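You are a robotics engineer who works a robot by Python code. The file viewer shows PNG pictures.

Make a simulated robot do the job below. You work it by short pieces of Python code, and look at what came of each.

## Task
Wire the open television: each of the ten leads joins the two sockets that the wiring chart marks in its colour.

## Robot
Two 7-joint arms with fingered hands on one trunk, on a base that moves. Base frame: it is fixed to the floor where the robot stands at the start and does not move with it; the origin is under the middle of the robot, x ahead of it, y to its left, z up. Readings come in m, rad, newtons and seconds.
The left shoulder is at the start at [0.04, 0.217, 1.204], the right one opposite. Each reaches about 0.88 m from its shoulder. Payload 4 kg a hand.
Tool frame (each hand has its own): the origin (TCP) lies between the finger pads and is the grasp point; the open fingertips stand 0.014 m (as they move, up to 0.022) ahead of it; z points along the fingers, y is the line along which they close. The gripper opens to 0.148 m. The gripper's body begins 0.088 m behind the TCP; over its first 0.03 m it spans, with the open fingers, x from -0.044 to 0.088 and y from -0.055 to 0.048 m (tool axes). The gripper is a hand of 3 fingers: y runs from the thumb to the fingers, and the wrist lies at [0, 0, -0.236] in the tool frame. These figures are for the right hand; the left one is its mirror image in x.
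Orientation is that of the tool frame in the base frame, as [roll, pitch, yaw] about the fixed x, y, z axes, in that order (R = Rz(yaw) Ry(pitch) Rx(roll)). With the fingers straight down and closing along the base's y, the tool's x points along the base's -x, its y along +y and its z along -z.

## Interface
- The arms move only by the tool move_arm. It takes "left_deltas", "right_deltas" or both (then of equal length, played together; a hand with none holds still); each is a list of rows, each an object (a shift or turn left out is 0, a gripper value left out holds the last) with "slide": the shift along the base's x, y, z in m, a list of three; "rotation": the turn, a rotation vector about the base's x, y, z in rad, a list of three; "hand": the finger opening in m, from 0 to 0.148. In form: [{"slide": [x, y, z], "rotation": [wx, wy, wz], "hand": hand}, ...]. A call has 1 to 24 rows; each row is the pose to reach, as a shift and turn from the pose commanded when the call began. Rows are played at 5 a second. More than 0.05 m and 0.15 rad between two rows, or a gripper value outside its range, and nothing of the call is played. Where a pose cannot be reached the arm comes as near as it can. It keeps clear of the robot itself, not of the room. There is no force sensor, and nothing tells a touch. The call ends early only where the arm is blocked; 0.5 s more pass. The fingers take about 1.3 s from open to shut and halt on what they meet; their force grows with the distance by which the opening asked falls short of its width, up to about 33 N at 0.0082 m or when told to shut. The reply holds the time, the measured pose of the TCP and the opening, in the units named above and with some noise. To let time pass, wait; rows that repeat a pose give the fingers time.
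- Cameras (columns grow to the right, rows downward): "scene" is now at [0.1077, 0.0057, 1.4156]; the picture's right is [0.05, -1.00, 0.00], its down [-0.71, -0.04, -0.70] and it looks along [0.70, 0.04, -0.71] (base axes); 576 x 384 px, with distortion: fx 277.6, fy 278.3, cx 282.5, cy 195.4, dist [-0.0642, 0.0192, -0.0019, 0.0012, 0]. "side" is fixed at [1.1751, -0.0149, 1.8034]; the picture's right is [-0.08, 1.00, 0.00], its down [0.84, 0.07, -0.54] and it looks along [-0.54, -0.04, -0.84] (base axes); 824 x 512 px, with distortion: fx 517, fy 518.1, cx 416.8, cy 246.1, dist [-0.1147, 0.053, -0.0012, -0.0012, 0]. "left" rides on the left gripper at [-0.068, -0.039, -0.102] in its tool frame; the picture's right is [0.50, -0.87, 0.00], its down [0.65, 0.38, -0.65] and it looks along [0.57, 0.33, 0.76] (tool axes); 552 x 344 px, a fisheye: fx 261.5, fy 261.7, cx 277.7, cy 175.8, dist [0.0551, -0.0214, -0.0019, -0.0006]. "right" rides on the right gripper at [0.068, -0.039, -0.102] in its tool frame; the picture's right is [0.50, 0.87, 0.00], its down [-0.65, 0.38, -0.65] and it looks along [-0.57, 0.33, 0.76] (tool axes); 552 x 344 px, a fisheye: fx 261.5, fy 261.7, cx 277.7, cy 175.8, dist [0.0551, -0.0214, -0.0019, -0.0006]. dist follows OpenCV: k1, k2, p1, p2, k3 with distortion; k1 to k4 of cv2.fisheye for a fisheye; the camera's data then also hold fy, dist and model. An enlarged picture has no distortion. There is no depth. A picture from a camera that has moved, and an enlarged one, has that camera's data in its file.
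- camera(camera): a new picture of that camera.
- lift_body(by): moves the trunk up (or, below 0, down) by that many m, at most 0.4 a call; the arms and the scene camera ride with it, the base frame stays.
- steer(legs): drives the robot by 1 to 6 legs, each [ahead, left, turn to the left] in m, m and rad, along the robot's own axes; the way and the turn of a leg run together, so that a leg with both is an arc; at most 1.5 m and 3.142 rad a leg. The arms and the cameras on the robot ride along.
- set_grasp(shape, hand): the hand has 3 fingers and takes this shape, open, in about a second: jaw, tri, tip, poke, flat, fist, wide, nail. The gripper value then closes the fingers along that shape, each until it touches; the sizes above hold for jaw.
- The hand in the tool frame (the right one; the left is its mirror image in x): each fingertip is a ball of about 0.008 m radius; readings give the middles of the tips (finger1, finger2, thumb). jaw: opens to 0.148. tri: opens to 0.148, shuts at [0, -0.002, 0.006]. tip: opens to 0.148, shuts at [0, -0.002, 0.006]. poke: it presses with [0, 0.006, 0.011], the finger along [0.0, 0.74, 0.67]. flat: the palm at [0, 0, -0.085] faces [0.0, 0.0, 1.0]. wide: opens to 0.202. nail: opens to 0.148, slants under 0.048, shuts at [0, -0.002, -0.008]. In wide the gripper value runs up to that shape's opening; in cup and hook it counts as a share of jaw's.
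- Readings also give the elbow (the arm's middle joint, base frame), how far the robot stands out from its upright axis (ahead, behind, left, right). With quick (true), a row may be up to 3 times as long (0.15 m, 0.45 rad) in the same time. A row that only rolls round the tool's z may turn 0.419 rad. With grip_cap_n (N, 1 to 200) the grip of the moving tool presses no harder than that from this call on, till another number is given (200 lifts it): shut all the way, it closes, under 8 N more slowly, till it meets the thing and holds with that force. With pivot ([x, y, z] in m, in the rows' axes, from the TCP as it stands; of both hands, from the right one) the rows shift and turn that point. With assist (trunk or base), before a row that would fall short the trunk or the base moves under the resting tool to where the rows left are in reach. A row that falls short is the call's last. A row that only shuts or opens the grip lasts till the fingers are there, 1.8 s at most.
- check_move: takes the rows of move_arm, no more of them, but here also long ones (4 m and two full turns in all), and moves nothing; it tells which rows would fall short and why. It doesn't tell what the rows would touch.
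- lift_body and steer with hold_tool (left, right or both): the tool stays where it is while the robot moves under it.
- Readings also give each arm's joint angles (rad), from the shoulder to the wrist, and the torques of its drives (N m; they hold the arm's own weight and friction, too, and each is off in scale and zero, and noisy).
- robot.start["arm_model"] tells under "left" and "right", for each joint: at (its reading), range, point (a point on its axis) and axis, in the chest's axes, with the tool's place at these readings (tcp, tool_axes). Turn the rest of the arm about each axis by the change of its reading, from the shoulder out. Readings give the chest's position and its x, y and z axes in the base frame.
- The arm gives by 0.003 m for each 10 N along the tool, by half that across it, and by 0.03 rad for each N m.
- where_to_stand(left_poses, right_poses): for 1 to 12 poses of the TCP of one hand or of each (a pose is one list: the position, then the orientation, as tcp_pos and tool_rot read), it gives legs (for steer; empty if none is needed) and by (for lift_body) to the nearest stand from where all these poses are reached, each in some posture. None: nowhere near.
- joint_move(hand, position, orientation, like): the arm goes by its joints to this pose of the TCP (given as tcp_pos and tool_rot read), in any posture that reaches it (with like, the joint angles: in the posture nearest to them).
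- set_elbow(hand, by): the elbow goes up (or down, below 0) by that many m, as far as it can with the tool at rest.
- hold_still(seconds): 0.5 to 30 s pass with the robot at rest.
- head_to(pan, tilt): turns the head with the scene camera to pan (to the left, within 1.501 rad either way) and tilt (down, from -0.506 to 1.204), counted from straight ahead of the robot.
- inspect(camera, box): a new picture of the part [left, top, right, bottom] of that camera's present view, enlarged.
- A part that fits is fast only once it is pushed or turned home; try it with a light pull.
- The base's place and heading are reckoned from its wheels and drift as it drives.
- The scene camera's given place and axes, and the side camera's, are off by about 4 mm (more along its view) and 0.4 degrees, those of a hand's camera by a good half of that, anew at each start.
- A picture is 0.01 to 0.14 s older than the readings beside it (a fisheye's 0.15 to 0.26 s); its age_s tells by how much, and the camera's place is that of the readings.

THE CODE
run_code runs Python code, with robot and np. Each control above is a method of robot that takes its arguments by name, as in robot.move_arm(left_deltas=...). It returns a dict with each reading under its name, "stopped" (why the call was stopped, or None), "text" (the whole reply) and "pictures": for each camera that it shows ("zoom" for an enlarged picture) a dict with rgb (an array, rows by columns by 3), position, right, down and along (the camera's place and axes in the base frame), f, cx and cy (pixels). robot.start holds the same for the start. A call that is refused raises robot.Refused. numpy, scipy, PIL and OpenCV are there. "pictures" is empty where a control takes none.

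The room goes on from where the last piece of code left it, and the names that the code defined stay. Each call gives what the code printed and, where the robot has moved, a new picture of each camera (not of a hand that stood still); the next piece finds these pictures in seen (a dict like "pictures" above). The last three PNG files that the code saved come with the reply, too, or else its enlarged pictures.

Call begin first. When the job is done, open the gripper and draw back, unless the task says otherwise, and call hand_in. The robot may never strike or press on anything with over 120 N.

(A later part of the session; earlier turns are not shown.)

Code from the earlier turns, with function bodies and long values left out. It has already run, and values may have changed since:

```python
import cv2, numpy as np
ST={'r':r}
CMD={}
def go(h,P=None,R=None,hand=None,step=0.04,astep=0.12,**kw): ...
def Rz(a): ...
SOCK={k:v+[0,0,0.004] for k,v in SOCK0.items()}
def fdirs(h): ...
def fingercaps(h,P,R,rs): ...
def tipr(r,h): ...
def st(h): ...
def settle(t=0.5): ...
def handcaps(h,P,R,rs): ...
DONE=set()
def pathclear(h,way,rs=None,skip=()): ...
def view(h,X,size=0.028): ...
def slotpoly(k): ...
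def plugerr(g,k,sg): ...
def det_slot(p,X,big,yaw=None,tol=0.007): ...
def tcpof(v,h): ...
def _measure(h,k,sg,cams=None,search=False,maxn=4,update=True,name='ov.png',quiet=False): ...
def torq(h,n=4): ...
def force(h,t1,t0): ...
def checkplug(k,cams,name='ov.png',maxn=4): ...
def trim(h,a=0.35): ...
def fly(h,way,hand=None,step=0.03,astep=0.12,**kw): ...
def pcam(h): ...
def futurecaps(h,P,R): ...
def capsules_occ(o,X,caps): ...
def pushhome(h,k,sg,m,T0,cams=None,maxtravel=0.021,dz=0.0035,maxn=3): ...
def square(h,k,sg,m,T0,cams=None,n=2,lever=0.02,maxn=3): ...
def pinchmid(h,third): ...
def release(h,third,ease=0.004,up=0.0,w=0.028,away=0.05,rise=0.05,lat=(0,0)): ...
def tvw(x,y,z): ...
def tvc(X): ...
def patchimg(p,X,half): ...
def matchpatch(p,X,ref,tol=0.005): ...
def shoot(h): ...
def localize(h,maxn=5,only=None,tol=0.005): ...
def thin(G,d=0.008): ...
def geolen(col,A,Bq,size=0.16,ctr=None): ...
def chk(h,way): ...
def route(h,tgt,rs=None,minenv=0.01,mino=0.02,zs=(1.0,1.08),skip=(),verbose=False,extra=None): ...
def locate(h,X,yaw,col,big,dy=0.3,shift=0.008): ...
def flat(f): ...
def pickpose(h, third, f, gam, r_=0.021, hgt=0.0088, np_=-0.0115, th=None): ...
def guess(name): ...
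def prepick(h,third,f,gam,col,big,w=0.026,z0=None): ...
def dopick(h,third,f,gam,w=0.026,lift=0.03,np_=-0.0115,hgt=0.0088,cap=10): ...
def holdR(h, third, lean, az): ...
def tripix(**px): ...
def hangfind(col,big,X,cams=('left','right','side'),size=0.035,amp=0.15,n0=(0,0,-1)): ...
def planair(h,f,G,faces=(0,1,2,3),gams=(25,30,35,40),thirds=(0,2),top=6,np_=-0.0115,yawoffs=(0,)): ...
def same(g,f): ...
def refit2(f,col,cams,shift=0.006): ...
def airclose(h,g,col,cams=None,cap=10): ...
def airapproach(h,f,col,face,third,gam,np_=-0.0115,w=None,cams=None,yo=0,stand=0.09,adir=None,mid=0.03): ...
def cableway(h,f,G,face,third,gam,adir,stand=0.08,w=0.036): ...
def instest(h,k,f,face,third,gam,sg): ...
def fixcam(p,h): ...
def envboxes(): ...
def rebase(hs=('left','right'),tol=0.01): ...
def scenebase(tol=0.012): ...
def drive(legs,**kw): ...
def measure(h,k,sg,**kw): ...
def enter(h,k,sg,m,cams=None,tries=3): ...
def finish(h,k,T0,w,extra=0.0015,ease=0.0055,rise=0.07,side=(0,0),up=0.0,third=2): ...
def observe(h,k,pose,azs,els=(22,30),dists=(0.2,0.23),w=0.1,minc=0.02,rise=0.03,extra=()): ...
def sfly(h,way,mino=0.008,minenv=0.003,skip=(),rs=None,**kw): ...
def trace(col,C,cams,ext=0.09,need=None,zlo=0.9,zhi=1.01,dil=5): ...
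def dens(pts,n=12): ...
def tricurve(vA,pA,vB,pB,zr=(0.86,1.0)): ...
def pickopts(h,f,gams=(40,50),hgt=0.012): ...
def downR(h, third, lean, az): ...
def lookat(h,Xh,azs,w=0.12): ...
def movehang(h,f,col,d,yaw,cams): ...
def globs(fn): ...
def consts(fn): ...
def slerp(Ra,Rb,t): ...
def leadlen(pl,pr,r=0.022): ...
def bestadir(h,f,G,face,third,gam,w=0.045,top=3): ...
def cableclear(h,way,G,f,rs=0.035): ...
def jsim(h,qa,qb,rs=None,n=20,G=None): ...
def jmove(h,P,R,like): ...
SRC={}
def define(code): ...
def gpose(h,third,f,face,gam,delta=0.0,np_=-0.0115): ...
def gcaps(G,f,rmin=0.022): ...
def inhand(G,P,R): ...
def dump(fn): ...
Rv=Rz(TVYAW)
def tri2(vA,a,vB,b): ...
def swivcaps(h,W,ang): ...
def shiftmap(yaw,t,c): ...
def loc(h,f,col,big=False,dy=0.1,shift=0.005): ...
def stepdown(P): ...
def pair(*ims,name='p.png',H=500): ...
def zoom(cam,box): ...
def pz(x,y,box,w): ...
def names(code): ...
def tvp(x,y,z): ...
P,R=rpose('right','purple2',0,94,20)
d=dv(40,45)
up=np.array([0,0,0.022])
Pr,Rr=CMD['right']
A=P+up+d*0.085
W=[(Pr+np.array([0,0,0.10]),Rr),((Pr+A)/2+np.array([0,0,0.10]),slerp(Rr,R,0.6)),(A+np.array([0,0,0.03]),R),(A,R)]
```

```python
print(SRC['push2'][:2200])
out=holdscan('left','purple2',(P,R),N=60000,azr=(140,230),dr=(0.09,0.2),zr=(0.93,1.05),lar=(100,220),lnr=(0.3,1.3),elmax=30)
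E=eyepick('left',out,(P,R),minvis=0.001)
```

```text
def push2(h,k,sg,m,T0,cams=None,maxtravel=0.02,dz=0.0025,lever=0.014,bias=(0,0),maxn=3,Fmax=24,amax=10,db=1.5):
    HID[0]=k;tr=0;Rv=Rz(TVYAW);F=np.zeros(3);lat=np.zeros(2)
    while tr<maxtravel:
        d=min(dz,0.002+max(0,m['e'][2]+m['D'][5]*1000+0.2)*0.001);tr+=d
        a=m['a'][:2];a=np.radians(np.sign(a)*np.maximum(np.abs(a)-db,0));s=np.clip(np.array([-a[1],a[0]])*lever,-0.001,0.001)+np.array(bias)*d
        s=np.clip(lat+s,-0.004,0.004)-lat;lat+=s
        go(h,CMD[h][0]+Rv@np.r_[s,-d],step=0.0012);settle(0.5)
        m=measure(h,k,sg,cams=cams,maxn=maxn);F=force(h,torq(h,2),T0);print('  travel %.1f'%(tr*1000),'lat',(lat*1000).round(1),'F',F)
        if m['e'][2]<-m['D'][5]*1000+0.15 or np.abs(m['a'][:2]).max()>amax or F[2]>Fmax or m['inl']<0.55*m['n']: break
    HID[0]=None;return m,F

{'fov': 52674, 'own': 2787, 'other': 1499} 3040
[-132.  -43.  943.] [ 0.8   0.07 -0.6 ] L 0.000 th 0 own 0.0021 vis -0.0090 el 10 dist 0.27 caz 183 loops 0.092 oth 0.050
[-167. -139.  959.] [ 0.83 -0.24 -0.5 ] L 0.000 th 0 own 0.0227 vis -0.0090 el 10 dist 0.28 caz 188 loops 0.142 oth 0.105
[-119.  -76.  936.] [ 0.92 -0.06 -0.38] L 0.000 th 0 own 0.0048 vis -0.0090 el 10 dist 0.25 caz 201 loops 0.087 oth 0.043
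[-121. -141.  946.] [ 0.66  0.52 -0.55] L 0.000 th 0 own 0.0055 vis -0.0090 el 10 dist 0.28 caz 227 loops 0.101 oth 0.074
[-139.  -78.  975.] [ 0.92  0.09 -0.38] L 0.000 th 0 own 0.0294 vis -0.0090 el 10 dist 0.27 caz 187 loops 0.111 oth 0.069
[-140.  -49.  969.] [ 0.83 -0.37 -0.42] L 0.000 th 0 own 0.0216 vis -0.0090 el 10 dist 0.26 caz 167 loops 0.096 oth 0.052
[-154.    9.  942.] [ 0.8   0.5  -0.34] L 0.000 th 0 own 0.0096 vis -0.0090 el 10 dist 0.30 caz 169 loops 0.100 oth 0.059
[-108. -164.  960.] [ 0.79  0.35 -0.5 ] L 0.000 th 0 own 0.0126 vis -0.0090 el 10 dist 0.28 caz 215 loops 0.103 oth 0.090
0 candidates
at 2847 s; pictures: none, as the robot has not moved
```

```python
DONE.discard('purple2')
out=holdscan('left','purple2',(P,R),N=80000,azr=(140,240),dr=(0.09,0.2),zr=(0.93,1.05),lar=(100,220),lnr=(0.3,1.3),elmax=30)
for a0 in range(140,250,10):
    s=[d for d in out if a0<=d['caz']<a0+10]
    if s: b=max(s,key=lambda d:d['vis']);print(a0,len(s),'vis %(vis).4f el %(el).0f dist %(dist).2f'%b)
E=eyepick('left',out,(P,R),minvis=0.0005)
DONE.add('purple2')
```

```text
{'fov': 70557, 'own': 3684, 'other': 1829} 3930
[-185.   -3.  964.] [ 0.22 -0.84 -0.49] L 0.000 th 0 own 0.0137 vis 0.0076 el 10 dist 0.28 caz 144 loops 0.109 oth 0.057
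[ -66. -140.  950.] [ 0.73  0.57 -0.36] L 0.000 th 0 own 0.0037 vis 0.0064 el 10 dist 0.24 caz 241 loops 0.057 oth 0.046
[-167.   23.  981.] [ 0.28 -0.88 -0.38] L 0.000 th 0 own 0.0213 vis 0.0085 el 10 dist 0.29 caz 139 loops 0.097 oth 0.044
[-200.  -58.  967.] [ 0.35 -0.81 -0.46] L 0.000 th 0 own 0.0225 vis 0.0042 el 10 dist 0.28 caz 158 loops 0.129 oth 0.076
[ -87. -176.  931.] [ 0.87  0.22 -0.45] L 0.000 th 0 own 0.0025 vis 0.0045 el 10 dist 0.28 caz 233 loops 0.090 oth 0.074
[-111.   28.  931.] [ 0.75 -0.42 -0.51] L 0.000 th 0 own 0.0020 vis 0.0088 el 10 dist 0.27 caz 135 loops 0.054 oth 0.030
[-135.   23.  946.] [ 0.8  -0.38 -0.46] L 0.000 th 0 own 0.0123 vis 0.0080 el 10 dist 0.28 caz 142 loops 0.077 oth 0.033
[-154.   44.  981.] [ 0.34 -0.85 -0.4 ] L 0.000 th 0 own 0.0196 vis 0.0091 el 10 dist 0.30 caz 136 loops 0.093 oth 0.042
140 121 vis 0.0083 el 11 dist 0.28
150 250 vis 0.0059 el 11 dist 0.26
160 438 vis 0.0036 el 12 dist 0.26
170 548 vis 0.0012 el 10 dist 0.25
180 635 vis -0.0018 el 10 dist 0.30
190 625 vis -0.0035 el 11 dist 0.22
200 498 vis -0.0018 el 11 dist 0.28
210 372 vis 0.0004 el 11 dist 0.23
220 232 vis 0.0036 el 10 dist 0.26
230 103 vis 0.0053 el 20 dist 0.23
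240 26 vis 0.0068 el 29 dist 0.26
0 [-162.  -60.  930.] [ 0.19 -0.71 -0.68] L 0.000 own 0.0233 vis 0.0066 el 13 dist 0.22 caz 148 loops 0.084 oth 0.033 [ 0.9  0.5 -1.3  2.4 -2.7  1.3  1.9] arms 0.092
1 [-159.  -82.  933.] [ 0.14 -0.64 -0.75] L 0.000 own 0.0111 vis 0.0037 el 17 dist 0.23 caz 158 loops 0.096 oth 0.032 [ 1.   0.3 -1.3  2.3 -2.6  1.5  2.2] arms 0.072
2 [-158.  -55.  933.] [ 0.1  -0.39 -0.92] L 0.000 own 0.0219 vis 0.0057 el 28 dist 0.22 caz 148 loops 0.076 oth 0.031 [ 1.3  0.3 -1.5  2.2 -2.5  1.7  1.8] arms 0.056
3 [-158.  -52.  937.] [ 0.24 -0.31 -0.92] L 0.000 own 0.0211 vis 0.0051 el 30 dist 0.23 caz 150 loops 0.080 oth 0.035 [ 1.3  0.2 -1.5  2.3 -2.7  1.8  1.9] arms 0.076
4 [-140.  -89.  972.] [ 0.22 -0.61 -0.76] L 0.000 own 0.0186 vis 0.0030 el 27 dist 0.23 caz 158 loops 0.080 oth 0.035 [ 1.1  0.3 -1.3  2.3 -2.7  1.6  2.3] arms 0.069
5 [-155.  -65.  955.] [ 0.17 -0.4  -0.9 ] L 0.000 own 0.0068 vis 0.0037 el 29 dist 0.24 caz 156 loops 0.083 oth 0.033 [ 1.3  0.2 -1.4  2.3 -2.6  1.8  2.2] arms 0.064
6 [-183.  -35.  935.] [ 0.15 -0.31 -0.94] L 0.000 own 0.0070 vis 0.0048 el 24 dist 0.26 caz 152 loops 0.100 oth 0.047 [ 1.3  0.2 -1.5  2.4 -2.6  1.9  2.1] arms 0.087
7 [-157.  -80.  931.] [ 0.16 -0.43 -0.89] L 0.000 own 0.0029 vis 0.0022 el 23 dist 0.24 caz 162 loops 0.098 oth 0.047 [ 1.2  0.2 -1.4  2.2 -2.7  1.8  2.3] arms 0.064
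884 candidates
at 2847 s; pictures: none, as the robot has not moved
```

```python
d=E[0]
Wl,pen=plan_one('left',(d['P'],d['R']),up0=0,lift=0.04)
if pen<0.15: run1('left',Wl,step=0.015)
_=checkplug('purple2',('right','left'))
pair(view('left',SOCK['purple2'],0.02)['rgb'],view('left',SOCK['green1'],0.02)['rgb'],view('left',SOCK['purple1'],0.02)['rgb'])
```

```text
left roll 61 penalty 0.09 {'other': 0.026, 'loops': 0.062, 'env': 0.03, 'mg': 0.11, 'q': array([ 0.9,  0.5, -1.2,  2.4, -2.7,  1.4,  1.8]), 'arms': 0.082, 'armenv': 0.065} 199
left tcp [0.5099, 0.0298, 0.9292] q [0.874, 0.454, -1.244, 2.374, -2.693, 1.417, 1.789] elbow [0.4481, 0.4546, 0.995] w 0.0301 tips r [0.0232 0.0224 0.0225]
purple2 gap -0.12 mm [ 0.02  0.06 -8.3 ] [ 3.7  1.  -0.2] inl 89/115
at 2880 s; pictures: scene, left, side, ov.png, p.png
```

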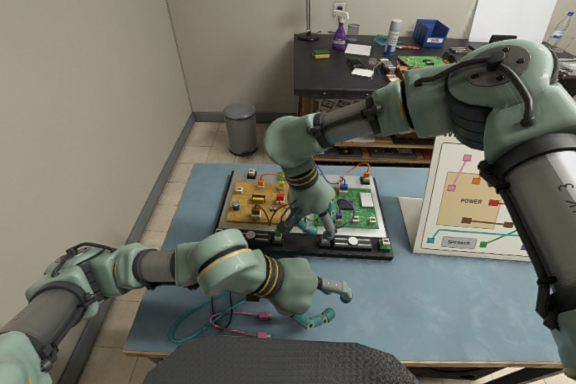

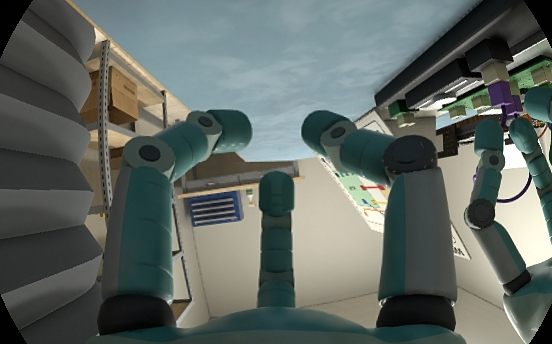

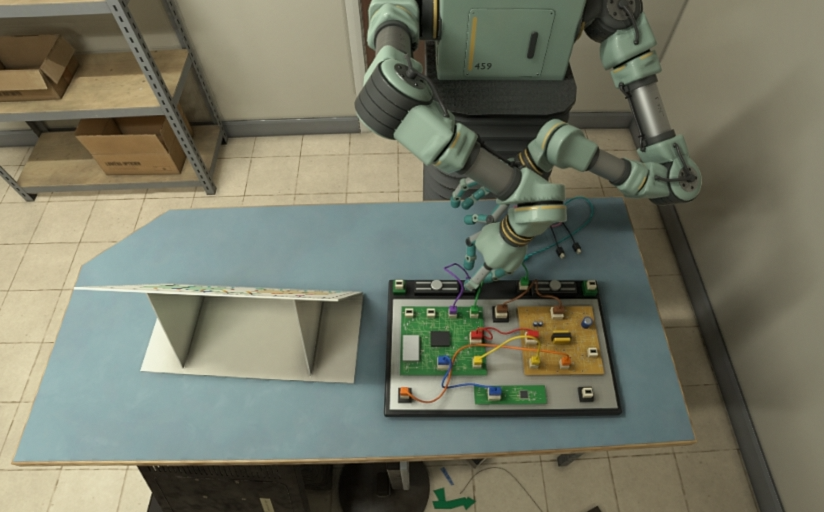

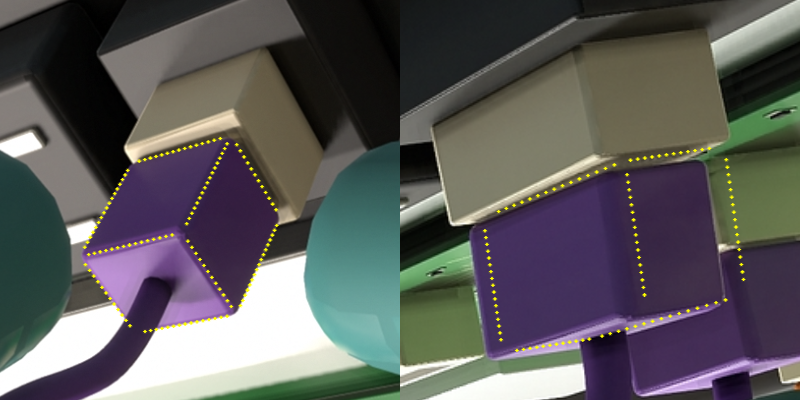

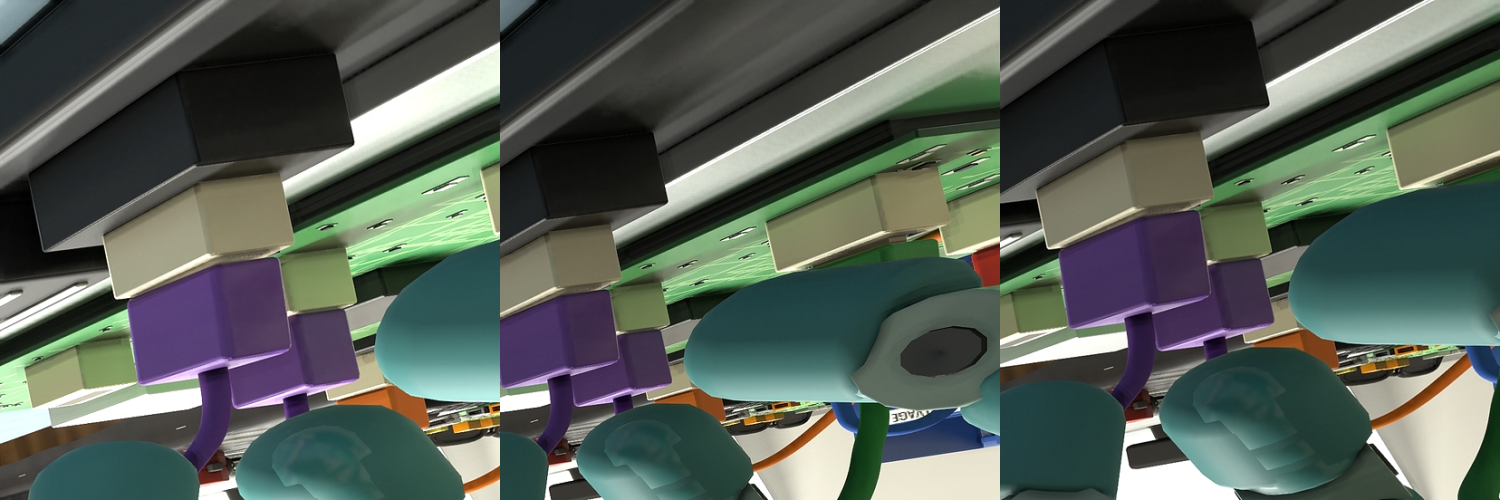

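```python
define('''
def truetip(h,i,L=None):
    L=localize(h,4) if L is None else L
    Pt,Rt=truepose(h,L);return Pt+Rt@np.array(ST['r'][h+'_fingertips'][i])
def tipto(h,i,k,xyz,step=0.003):
    d=SOCK[k]+Rz(TVYAW)@np.array(xyz)/1000-truetip(h,i);go(h,CMD[h][0]+d,step=step);settle(0.6)
    print('tip at',(Rz(TVYAW).T@(truetip(h,i)-SOCK[k])*1000).round(1))
''')
for i in range(3): print((Rv.T@(truetip('right',i)-SOCK['purple2'])*1000).round(1))
tipto('right',0,'purple2',(0,9.5,31))
pair(view('left',SOCK['purple2']+np.array([0,0,0.01]),0.025)['rgb'],view('right',SOCK['purple2']+np.array([0,0,0.01]),0.025)['rgb'])
```

```text
[ 1.  27.3 22.5]
[19.8 -3.5 33.4]
[-18.   -3.1  33.5]
tip at [-0.1  8.8 33.9]
at 2882 s; pictures: scene, right, side, p.png
```

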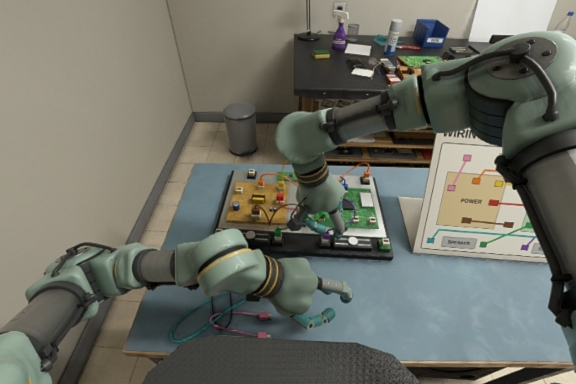

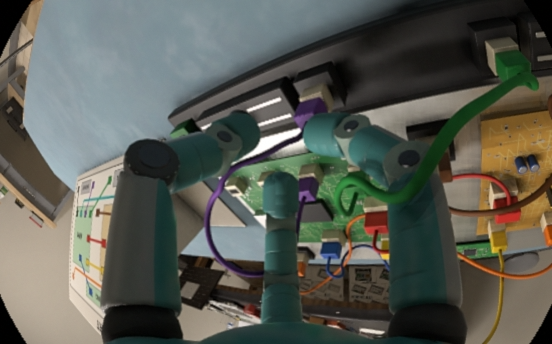

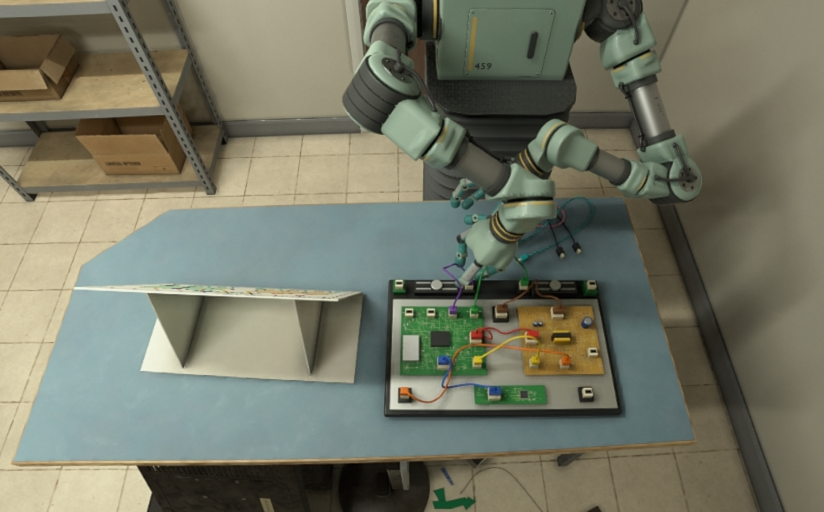

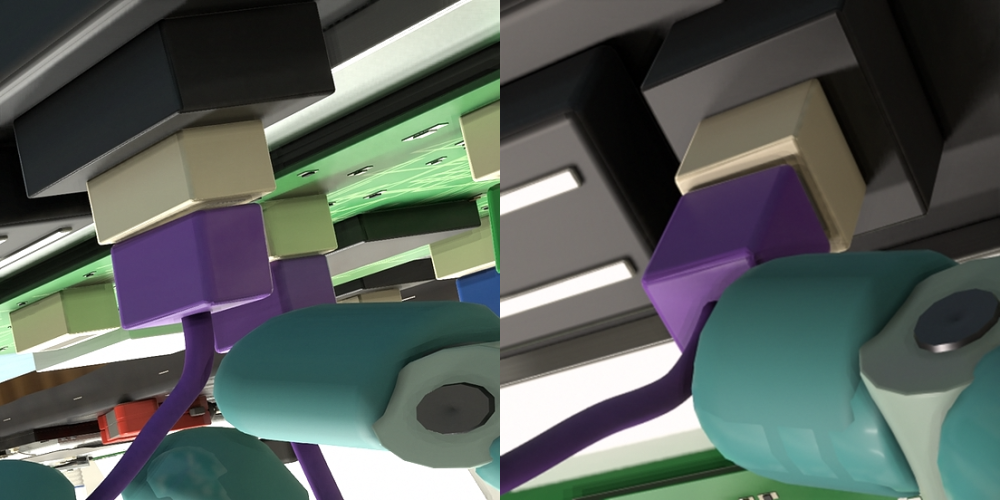

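```python
T0=torq('right',3);ims=[]
go('right',CMD['right'][0]+np.array([0,0,-0.005]),step=0.002);settle(0.5)
for i in range(9):
    go('right',CMD['right'][0]-np.array([0,0,0.002]),step=0.001);settle(0.5);F=force('right',torq('right',2),T0)
    print(F,(Rv.T@(truetip('right',0)-SOCK['purple2'])*1000).round(1))
    ims.append(view('left',SOCK['purple2']+np.array([0,0,0.01]),0.025)['rgb'][100:450,50:450])
    if F[2]>13: break
pair(ims[0],ims[len(ims)//2],ims[-1],H=500)
```

```text
[ 0.1  0.  -0.3] [-1.1  8.8 25.8]
[-0.2  0.7  1. ] [-2.2 10.4 25.6]
[-0.6  1.4  4.2] [-1.9 10.1 23.3]
[-0.8  2.7  7.6] [-2.1 11.2 23.4]
[-1.4  2.4 10.3] [-1.8 12.1 24.2]
[-1.6  3.  13.9] [ 0.1  9.8 22.4]
at 2898 s; pictures: scene, right, side, p.png
```

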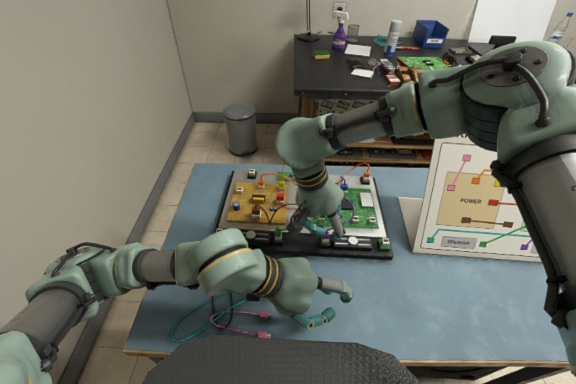

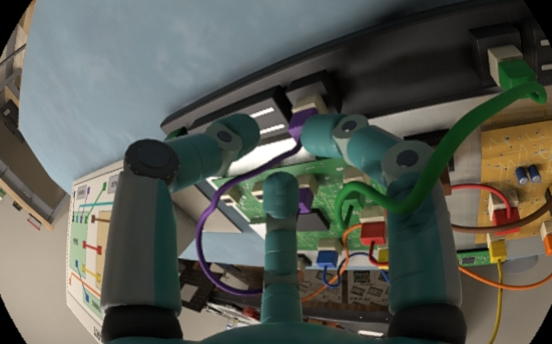

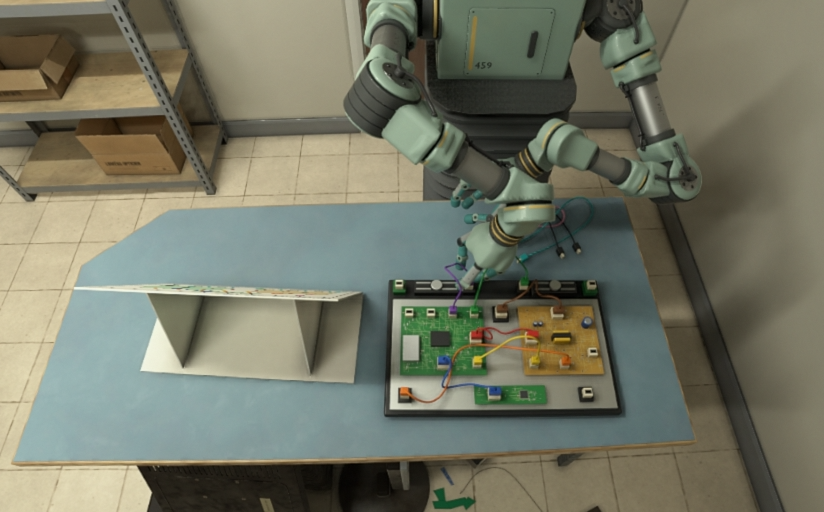

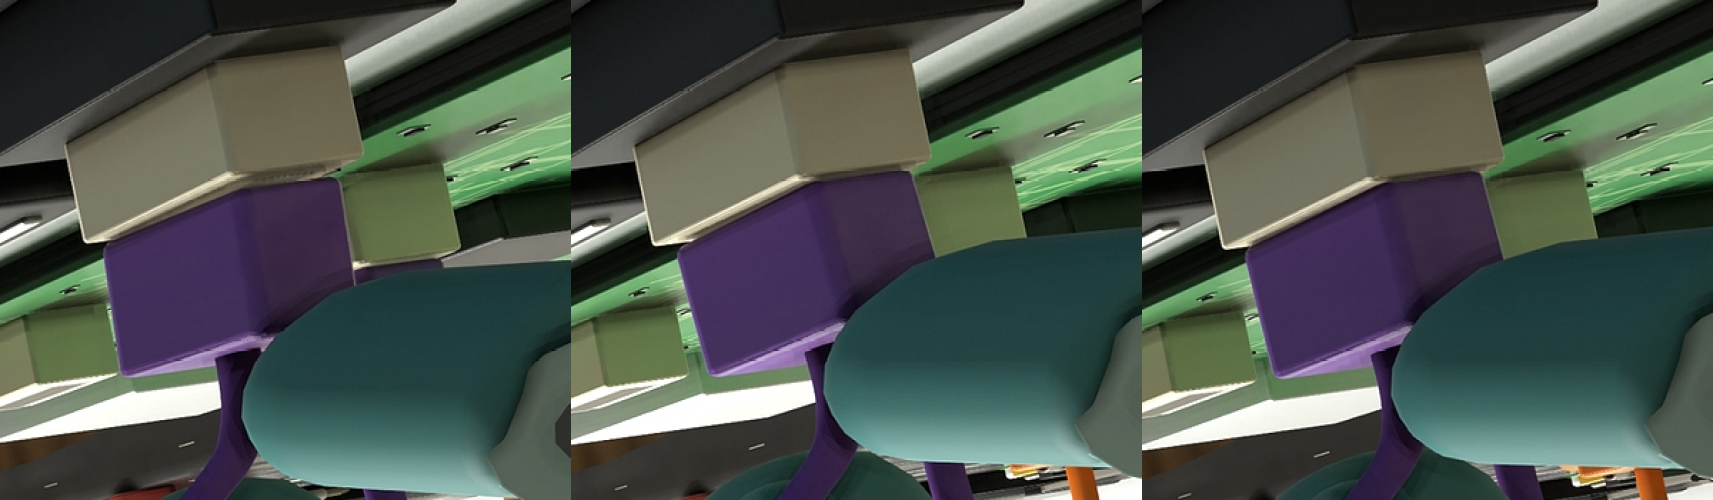

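```python
go('right',CMD['right'][0]+np.array([0,0,0.018]),step=0.003);settle(0.5)
a=view('left',SOCK['purple2']+np.array([0,0,0.01]),0.025)['rgb'][100:450,50:450]
fly('right',[(P+np.array([0,0,0.03]),R),(P+up,R)],step=0.004);settle(0.6)
b=view('right',SOCK['purple2']+np.array([0,0,0.003]),0.02)['rgb'];pair(a,b,H=552)
_=checkplug('purple2',('right',))
```

```text
purple2 gap -0.36 mm [ 0.02 -0.26 -8.56] [ 0.1  0.1 -0.8] inl 76/78
at 2904 s; pictures: scene, right, side, p.png, ov.png
```

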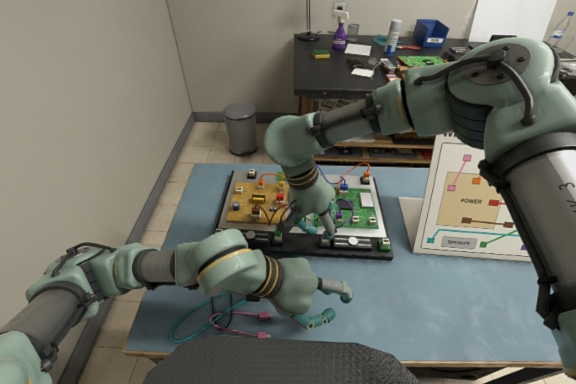

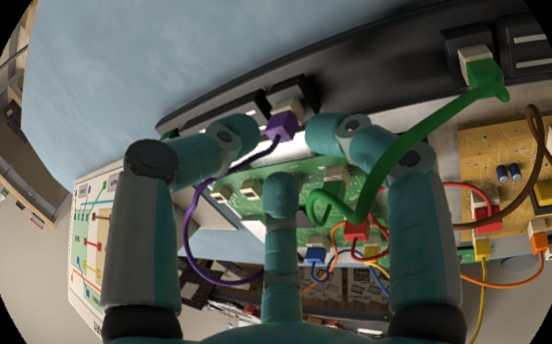

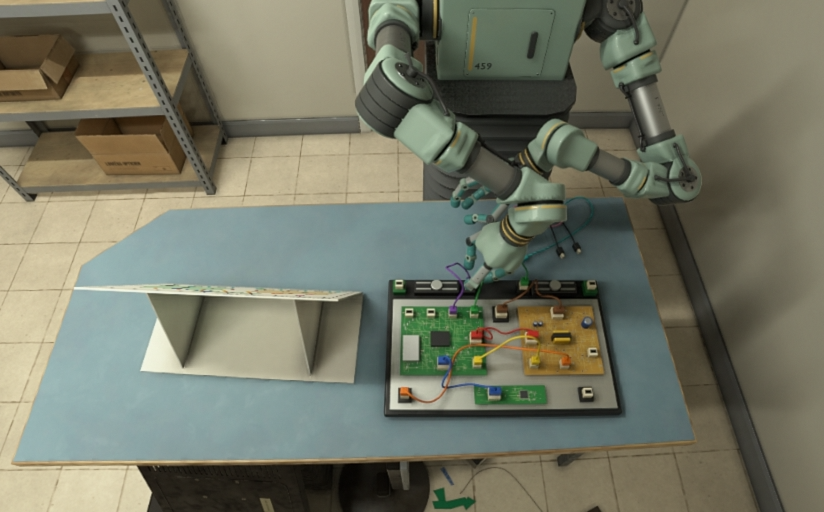

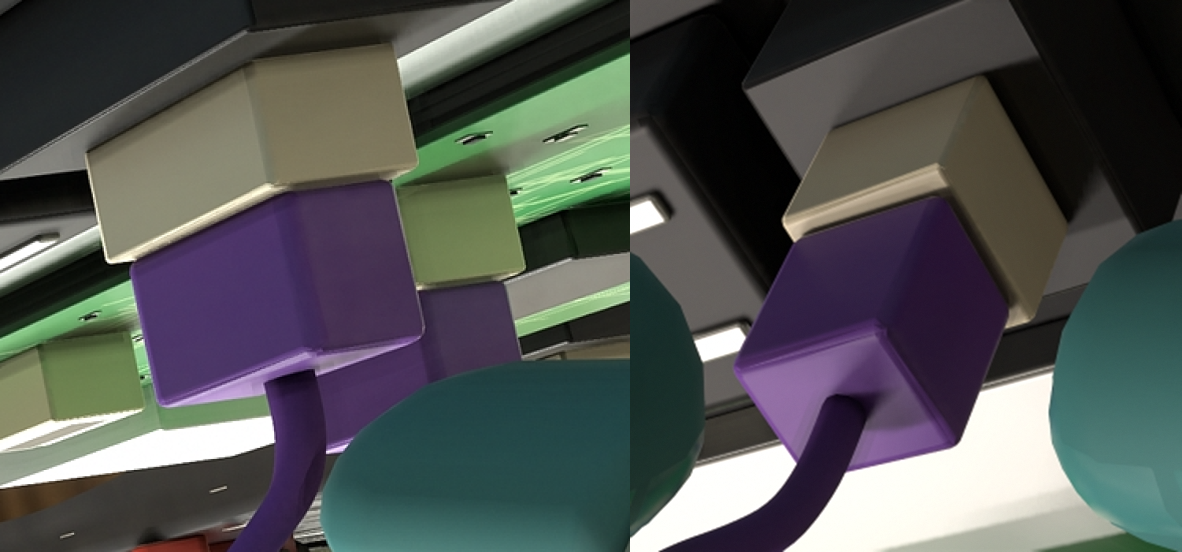

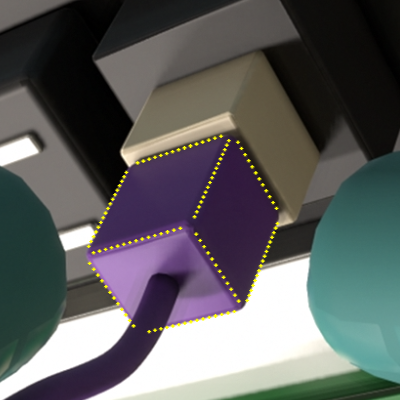

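```python
d=dv(40,45)
run1('right',[(P+up+d*0.09,R)],step=0.006)
run1('right',[(P+up+d*0.09+np.array([-0.0,-0.03,0.06]),R)],step=0.012)
pair(view('left',SOCK['green1'],0.02)['rgb'],view('left',SOCK['purple1'],0.02)['rgb'],zrgb('side',[400,220,600,380]))
for k in ('green1','purple1'): _=checkplug(k,('right',),name=k+'.png')
```

```text
right tcp [0.7182, 0.0954, 0.9987] q [1.895, -0.049, -2.11, 1.204, 2.524, -1.843, 1.178] elbow [0.5766, -0.0575, 1.3074] w 0.0254 tips r [0.0216 0.0223 0.0217]
right tcp [0.7208, 0.0658, 1.0582] q [2.011, 0.031, -2.094, 1.262, 2.618, -1.92, 1.164] elbow [0.5668, -0.089, 1.3499] w 0.0254 tips r [0.0216 0.0223 0.0217]
green1 gap -0.42 mm [ 0.05  0.36 -8.6 ] [ 4.1 -0.4  1.5] inl 58/66
purple1 gap -0.18 mm [-0.12 -0.13 -8.38] [0.  0.4 0.6] inl 68/71
at 2920 s; pictures: scene, right, side, p.png, green1.png, purple1.png
```

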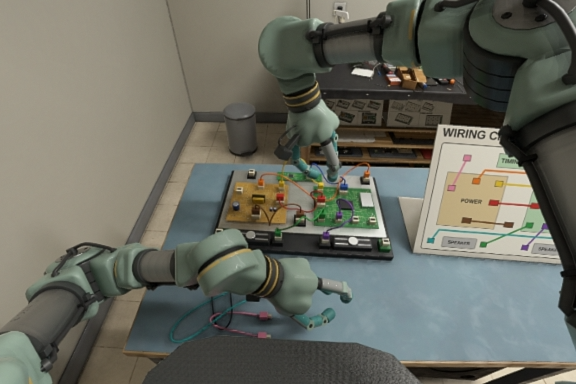

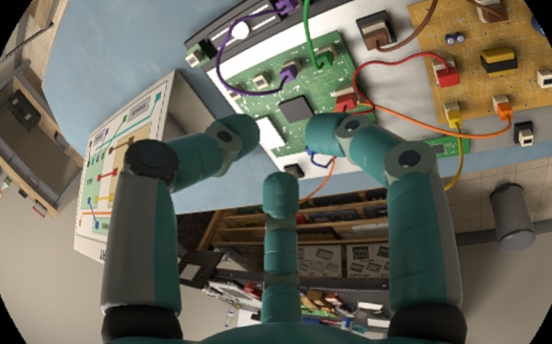

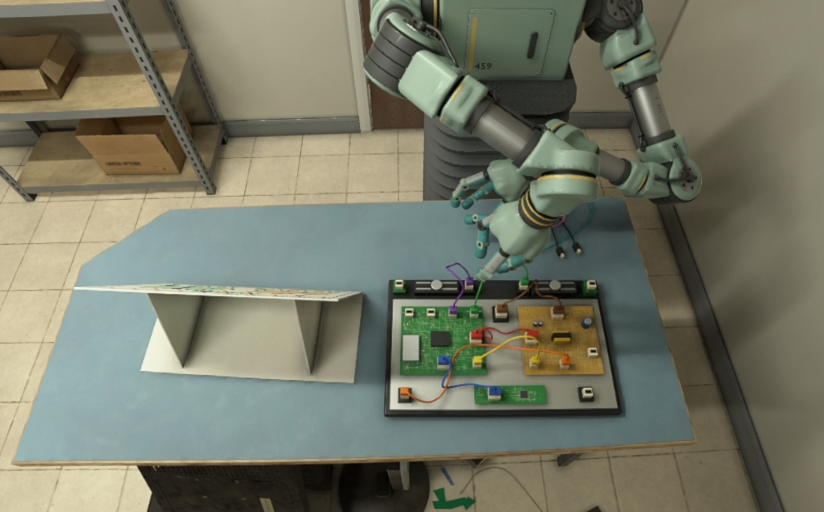

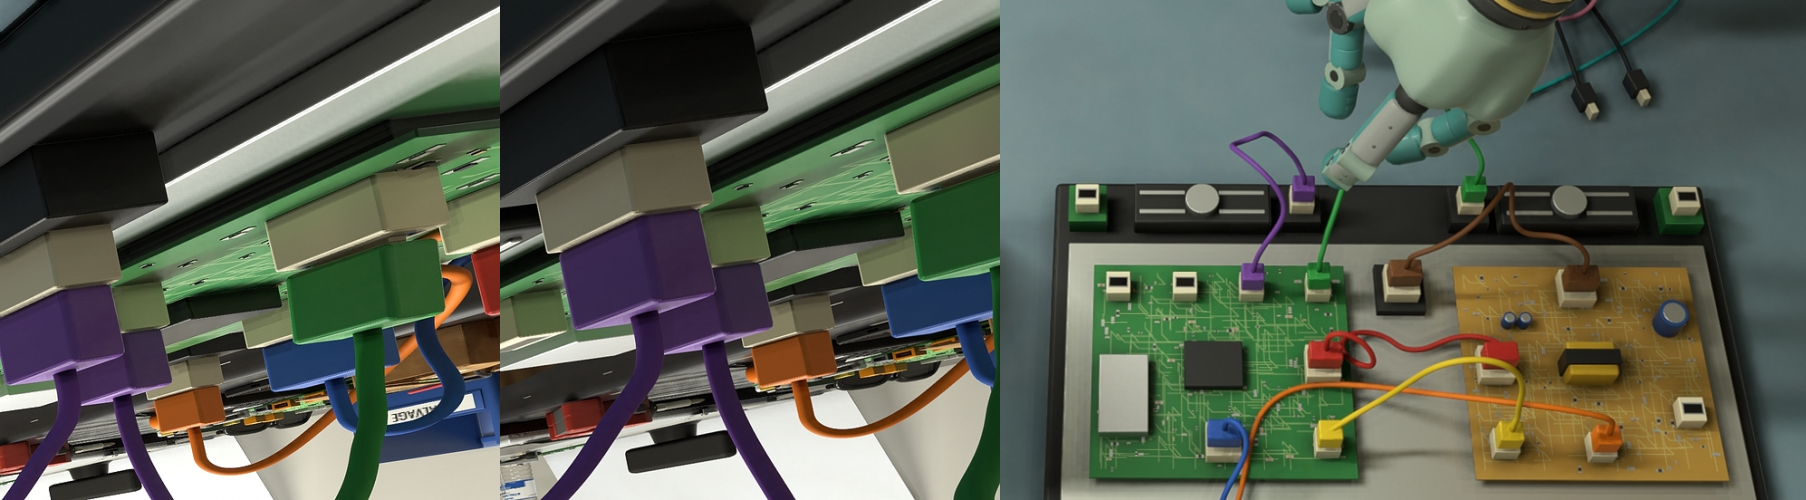

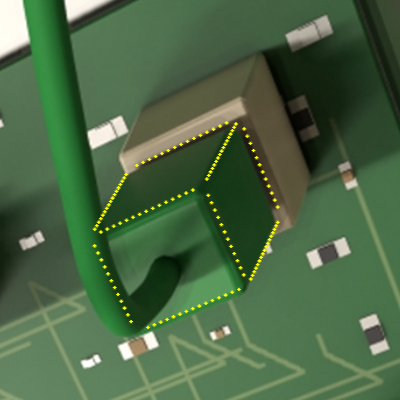

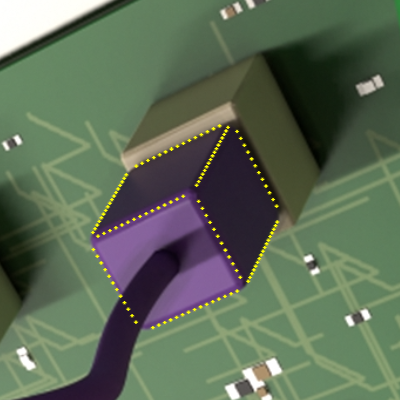

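```python
dump(handcaps);dump(fingercaps);dump(tipr);dump(fdirs)
print(ST['r']['right_fingertips'])
```

```text
handcaps : fingercaps h, P R, rs () =>c, R; None None 2 [] =>z; c, P z 0.122 * - P, z 0.135 * - 0.05 P, z 0.15 * - P, z 0.2 * - 0.04 P, z 0.236 * - P, z 0.237 * - 0.06 += =>c; P, R CT h [] 0 [] CT h [] 1 [] None None 2 [] 0.012 * - @ + =>cp; c, cp cp 0.022 cp, P z 0.15 * - 0.012 += =>c; c RET

fingercaps : =>caps; np array (0, 0, 1.0) () =>ez; zip fdirs h () np broadcast_to rs 3 () () =>d, r_; range 1 5 () i =>i; np interp r_ FT None None 0 [] FT None None i [] () =>a; =>i; d, r_ * ez 0.006 * + d, a 0 [] * ez, a 1 [] * + d, a 2 [] * ez, a 3 [] * + d 0.037 * ez 0.088 * - x =>x, P; R, x @ + =>J; =>x; caps, J 0 [] J 1 [] 0.0085 J 1 [] J 2 [] 0.009 J 2 [] J 3 [] 0.011 += =>caps; caps RET =>i; =>x;

tipr : np linalg norm np array r, h '_fingertips' + [] () None None None 2 [] 1 ('axis',) () RET

fdirs : h 'right' bool(==) ? 1 -1 =>s; np array s 0.866 * 0.5 0 s neg 0.866 * 0.5 0 (0, -1, 0.0) () RET

[[0.0189, 0.0105, 0.0053], [-0.0194, 0.0109, 0.0061], [-0.0001, -0.0217, 0.006]]
at 2920 s; pictures: none, as the robot has not moved
```

```python
define('''
def pressopts(h,k,off,N=3000,r=0.0215,top=4,seed=0,lnr=(10,35),daz=70,wrot=0.002):
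    """off: tip centre relative to the mouth in TV mm; the finger comes from that side"""
    rng=np.random.default_rng(seed);Q=Rz(TVYAW);X=SOCK[k]+Q@np.array(off)/1000;az0=np.arctan2(*(Q@np.array(off))[1::-1]);LC=loopcaps();B=[b for b in envboxes() if b[0] not in (k,'plug_'+k)];res=[];fd=fdirs(h);own=[b for b in envboxes() if b[0] in (k,'plug_'+k)]
    LC=[c for c in LC if np.linalg.norm(c[0]-SOCK[k])>0.025 and np.linalg.norm(c[1]-SOCK[k])>0.025]
    for n in range(N):
        i=rng.integers(3);az=az0+np.radians(rng.uniform(-daz,daz));la=az+np.radians(rng.uniform(-45,45));ln=np.radians(rng.uniform(*lnr))
        z=-np.array([np.cos(la)*np.sin(ln),np.sin(la)*np.sin(ln),np.cos(ln)]);a=np.array([np.cos(az),np.sin(az),0]);a-=z*(a@z);a/=np.linalg.norm(a)
        R=np.c_[a,np.cross(z,a),z]@np.c_[fd[i],np.cross([0,0,1],fd[i]),[0,0,1]].T;P=X-R@(np.array(fd[i])*r+[0,0,0.006])
        if np.linalg.norm(P-0.236*z-SH[h])>0.635: continue
        hc=handcaps(h,P,R,[r]*3);en=envclear(hc,B=B);lo=capclear(hc,LC);oth=envclear([c for j,c in enumerate(hc[:9]) if j//3!=i],B=own)[0]
        res.append([min(en[0],0.008)+min(oth-0.004,0.004)+0.5*min(lo,0.008)-wrot*np.linalg.norm(logR(R@CMD[h][1].T)),P,R,i,en,lo,oth,np.degrees(az),np.degrees(ln)])
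    res.sort(key=lambda x:-x[0]);res=res[:120]
    for x in res:
        lo2=min(capclear(handcaps(h,x[1]+np.array([0,0,s]),x[2],[r]*3)[:9],LC) for s in np.arange(0.01,0.09,0.01));x.append(lo2);x[0]+=0.5*min(lo2,0.008)
    res.sort(key=lambda x:-x[0]);out=[]
    for x in res:
        q=armok(h,[(x[1]+np.array([0,0,0.08]),x[2]),(x[1],x[2])])
        if q is None or margin(h,q)<0.15 or envclear(armcaps(h,q))[0]<0.03: continue
        print(len(out),'finger',x[3],x[4],'loops %.4f others %.4f az %.0f lean %.0f way %.4f'%tuple(x[5:10]),q.round(1));out.append(x[1:4])
        if len(out)>=top: break
    return out
def pressit(h,k,off,P,R,i,Fmax=13,other=None):
    fly(h,[(P+np.array([0,0,0.010]),R)],step=0.006);settle(0.6)
    tipto(h,i,k,np.array(off)+[0,0,7]);T0=torq(h,3);ims=[]
    go(h,CMD[h][0]+np.array([0,0,-0.003]),step=0.002);settle(0.5)
    for j in range(10):
        go(h,CMD[h][0]-np.array([0,0,0.002]),step=0.001);settle(0.5);F=force(h,torq(h,2),T0)
        print(F,(Rz(TVYAW).T@(truetip(h,i)-SOCK[k])*1000).round(1))
        if other: ims.append(view(other,SOCK[k]+np.array([0,0,0.008]),0.02)['rgb'])
        if F[2]>Fmax: break
    go(h,CMD[h][0]+np.array([0,0,0.022]),step=0.003);settle(0.6)
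    if other: pair(ims[0],ims[-1],view(other,SOCK[k]+np.array([0,0,0.008]),0.02)['rgb'])
''')
off=(2,8.5,24)
po=pressopts('right','green1',off)
```

```text
0 finger 0 (0.0085, 'plug_brown2') loops 0.0084 others 0.0180 az 77 lean 24 way 0.0062 [ 1.8 -0.  -2.3  1.2  2.5 -1.7  1.4]
1 finger 0 (0.0086, 'plug_purple1') loops 0.0084 others 0.0165 az 74 lean 18 way 0.0062 [ 1.8  0.  -2.2  1.1  2.6 -1.7  1.3]
2 finger 0 (0.0094, 'plug_brown2') loops 0.0084 others 0.0166 az 76 lean 23 way 0.0062 [ 1.8 -0.  -2.3  1.3  2.3 -1.6  1.5]
3 finger 0 (0.0094, 'plug_brown2') loops 0.0084 others 0.0171 az 75 lean 23 way 0.0062 [ 1.8 -0.  -2.3  1.3  2.4 -1.6  1.5]
at 2920 s; pictures: none, as the robot has not moved
```

```python
P,R,i=po[2]
W=[(P+np.array([0,0,0.09]),R)];print(pathclear('right',W),lclear('right',W))
run1('right',W);run1('right',[(P+np.array([0,0,0.015]),R)],step=0.008)
pressit('right','green1',off,P,R,i,other='left')
_=checkplug('green1',('right',))
```

```text
{'ik': True, 'env': (0.0875, 'plug_green1'), 'other': 0.11, 'arm': (0.2613, 'chart'), 'q': array([ 2.01,  0.01, -2.22,  1.34,  2.47, -1.73,  1.49])} 0.031
right tcp [0.729, 0.0479, 1.0238] q [1.988, 0.045, -2.154, 1.367, 2.445, -1.794, 1.538] elbow [0.571, -0.0907, 1.3368] w 0.0254 tips r [0.0216 0.0223 0.0217]
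right tcp [0.7279, 0.0469, 0.9474] q [1.852, 0.038, -2.185, 1.375, 2.288, -1.682, 1.564] elbow [0.5865, -0.0905, 1.2906] w 0.0254 tips r [0.0216 0.0223 0.0217]
tip at [ 1.6  9.6 30.2]
[0.4 1.  2.5] [ 2.9  9.2 23.7]
[-0.5  0.9  5.5] [ 2.9  9.7 25.1]
[-0.2  3.   8.1] [ 3.1 10.  24.9]
[ 0.3  3.6 10.3] [ 2.4 10.5 23.7]
[-0.2  3.6 14.3] [ 1.6 10.  24.5]
green1 gap -0.03 mm [-0.19 -0.04 -8.23] [ 1.4 -0.1  1.5] inl 62/73
at 2953 s; pictures: scene, right, side, p.png, ov.png
```

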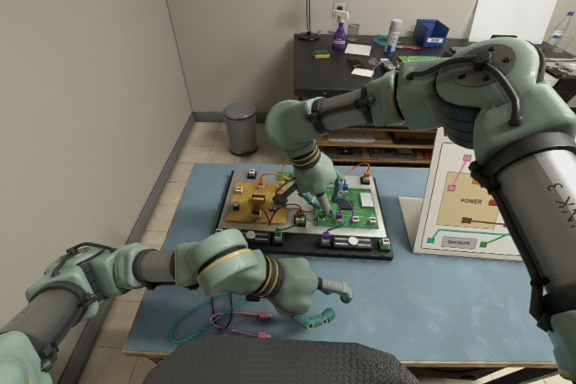

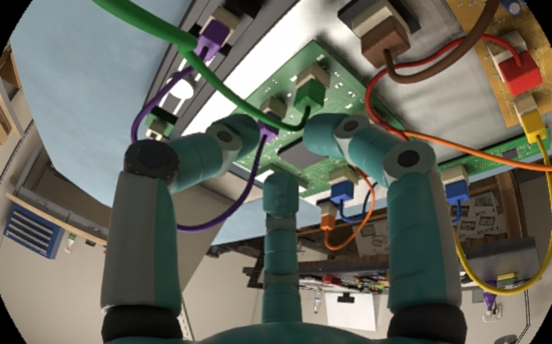

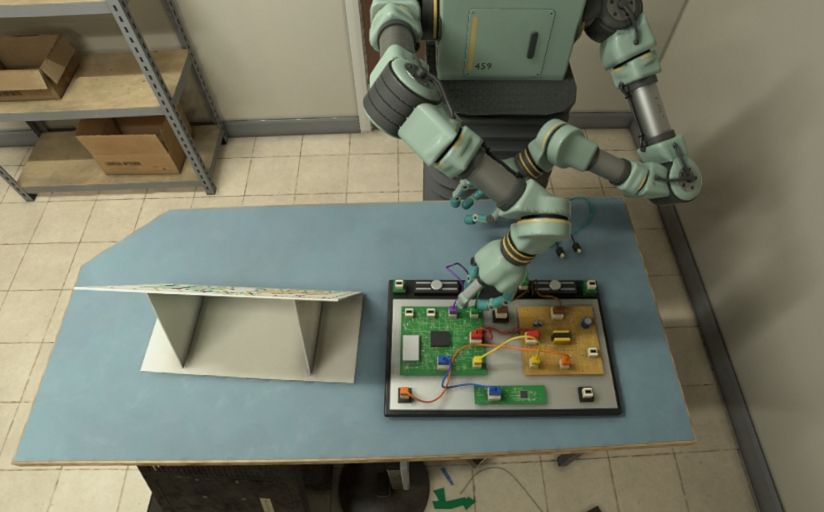

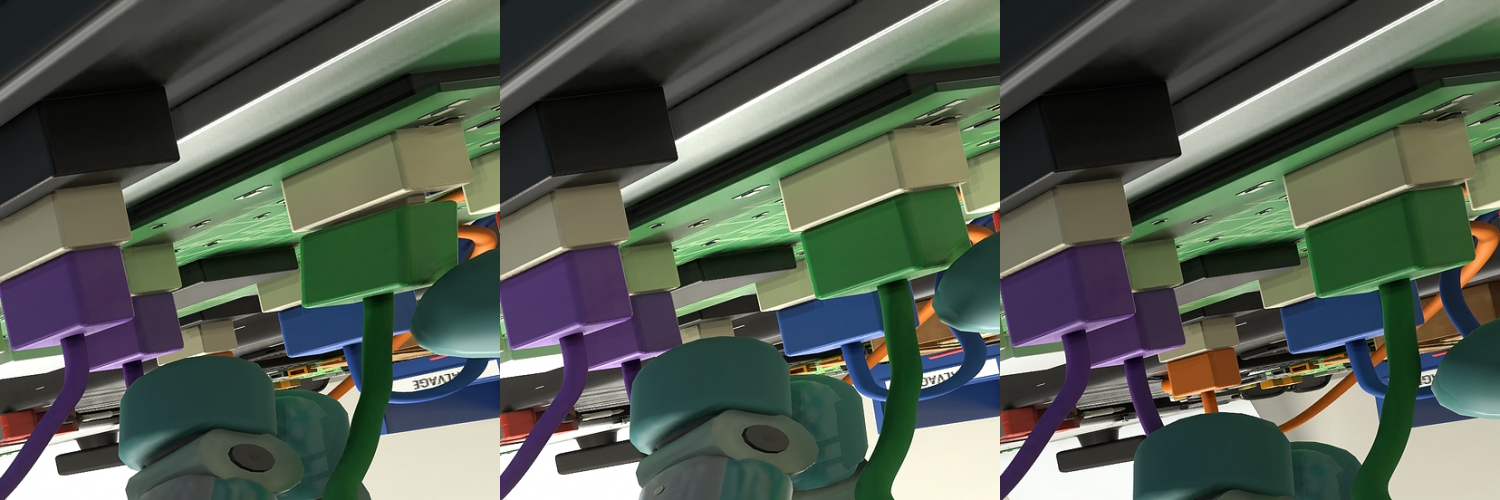

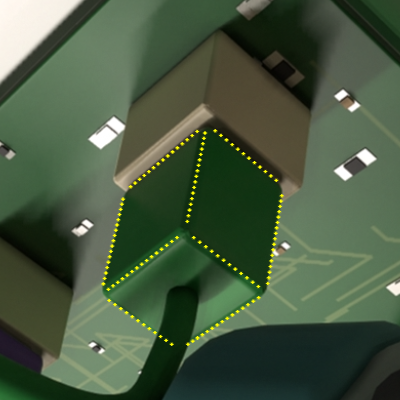

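```python
Pr,Rr=CMD['right']
run1('right',[(Pr+np.array([0,0,0.07]),Rr)],step=0.008)
Pr,Rr=CMD['right']
W=[(Pr+np.array([-0.03,-0.05,0.10]),Rz(-0.8)@Rr),(np.array([0.58,-0.12,1.17]),Rz(-1.8)@Rr)]
print(pathclear('right',W),chk('right',W))
Pl,Rl=CMD['left']
Wl=[(Pl+np.array([0,0.02,0.12]),Rl),(np.array([0.55,0.30,1.15]),Rl)]
print(pathclear('left',Wl),chk('left',Wl))
dump(pickopts);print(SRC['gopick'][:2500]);dump(dopick)
```

```text
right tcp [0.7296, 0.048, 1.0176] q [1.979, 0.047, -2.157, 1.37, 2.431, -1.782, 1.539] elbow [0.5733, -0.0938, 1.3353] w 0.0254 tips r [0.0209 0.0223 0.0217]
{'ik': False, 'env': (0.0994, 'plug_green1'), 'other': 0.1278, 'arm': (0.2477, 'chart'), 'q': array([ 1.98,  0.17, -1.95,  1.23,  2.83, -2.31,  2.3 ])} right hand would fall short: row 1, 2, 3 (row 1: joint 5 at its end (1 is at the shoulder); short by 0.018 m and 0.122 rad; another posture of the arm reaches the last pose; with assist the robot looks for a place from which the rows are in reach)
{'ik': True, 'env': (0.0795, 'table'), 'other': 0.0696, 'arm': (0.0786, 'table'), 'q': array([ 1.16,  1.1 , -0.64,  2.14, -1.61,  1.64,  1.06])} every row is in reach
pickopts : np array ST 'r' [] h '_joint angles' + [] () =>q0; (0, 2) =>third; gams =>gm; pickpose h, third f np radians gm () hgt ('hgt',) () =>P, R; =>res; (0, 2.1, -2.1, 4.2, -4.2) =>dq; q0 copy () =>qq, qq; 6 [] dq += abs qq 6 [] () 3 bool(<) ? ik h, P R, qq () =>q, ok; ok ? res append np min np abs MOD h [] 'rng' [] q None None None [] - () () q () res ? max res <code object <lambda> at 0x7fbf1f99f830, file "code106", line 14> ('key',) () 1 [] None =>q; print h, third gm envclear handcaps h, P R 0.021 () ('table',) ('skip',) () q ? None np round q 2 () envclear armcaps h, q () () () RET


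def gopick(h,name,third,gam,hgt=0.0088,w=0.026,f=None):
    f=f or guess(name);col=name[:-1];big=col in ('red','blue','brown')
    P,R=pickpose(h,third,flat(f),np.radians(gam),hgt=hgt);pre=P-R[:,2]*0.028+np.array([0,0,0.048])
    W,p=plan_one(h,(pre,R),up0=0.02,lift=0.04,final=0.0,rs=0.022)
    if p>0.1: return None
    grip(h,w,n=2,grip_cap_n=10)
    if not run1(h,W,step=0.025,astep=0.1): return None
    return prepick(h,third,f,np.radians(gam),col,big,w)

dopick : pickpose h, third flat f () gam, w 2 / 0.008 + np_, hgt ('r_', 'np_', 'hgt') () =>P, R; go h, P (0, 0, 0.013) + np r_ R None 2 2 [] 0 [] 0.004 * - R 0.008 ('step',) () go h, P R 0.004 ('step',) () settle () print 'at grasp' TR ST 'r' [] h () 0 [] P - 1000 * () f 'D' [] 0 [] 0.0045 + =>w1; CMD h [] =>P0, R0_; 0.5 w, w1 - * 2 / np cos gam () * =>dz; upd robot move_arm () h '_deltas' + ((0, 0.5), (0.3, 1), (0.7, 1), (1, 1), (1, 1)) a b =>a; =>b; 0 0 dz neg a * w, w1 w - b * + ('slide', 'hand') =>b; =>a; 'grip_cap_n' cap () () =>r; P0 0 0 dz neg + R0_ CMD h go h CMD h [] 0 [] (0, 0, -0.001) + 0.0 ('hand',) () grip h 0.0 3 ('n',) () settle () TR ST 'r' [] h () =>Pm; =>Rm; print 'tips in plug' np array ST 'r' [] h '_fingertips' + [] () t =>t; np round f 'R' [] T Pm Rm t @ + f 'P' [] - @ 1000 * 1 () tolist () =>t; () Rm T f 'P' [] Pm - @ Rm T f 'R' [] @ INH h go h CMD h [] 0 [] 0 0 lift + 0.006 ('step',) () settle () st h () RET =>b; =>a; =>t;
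at 2960 s; pictures: scene, right, side
```

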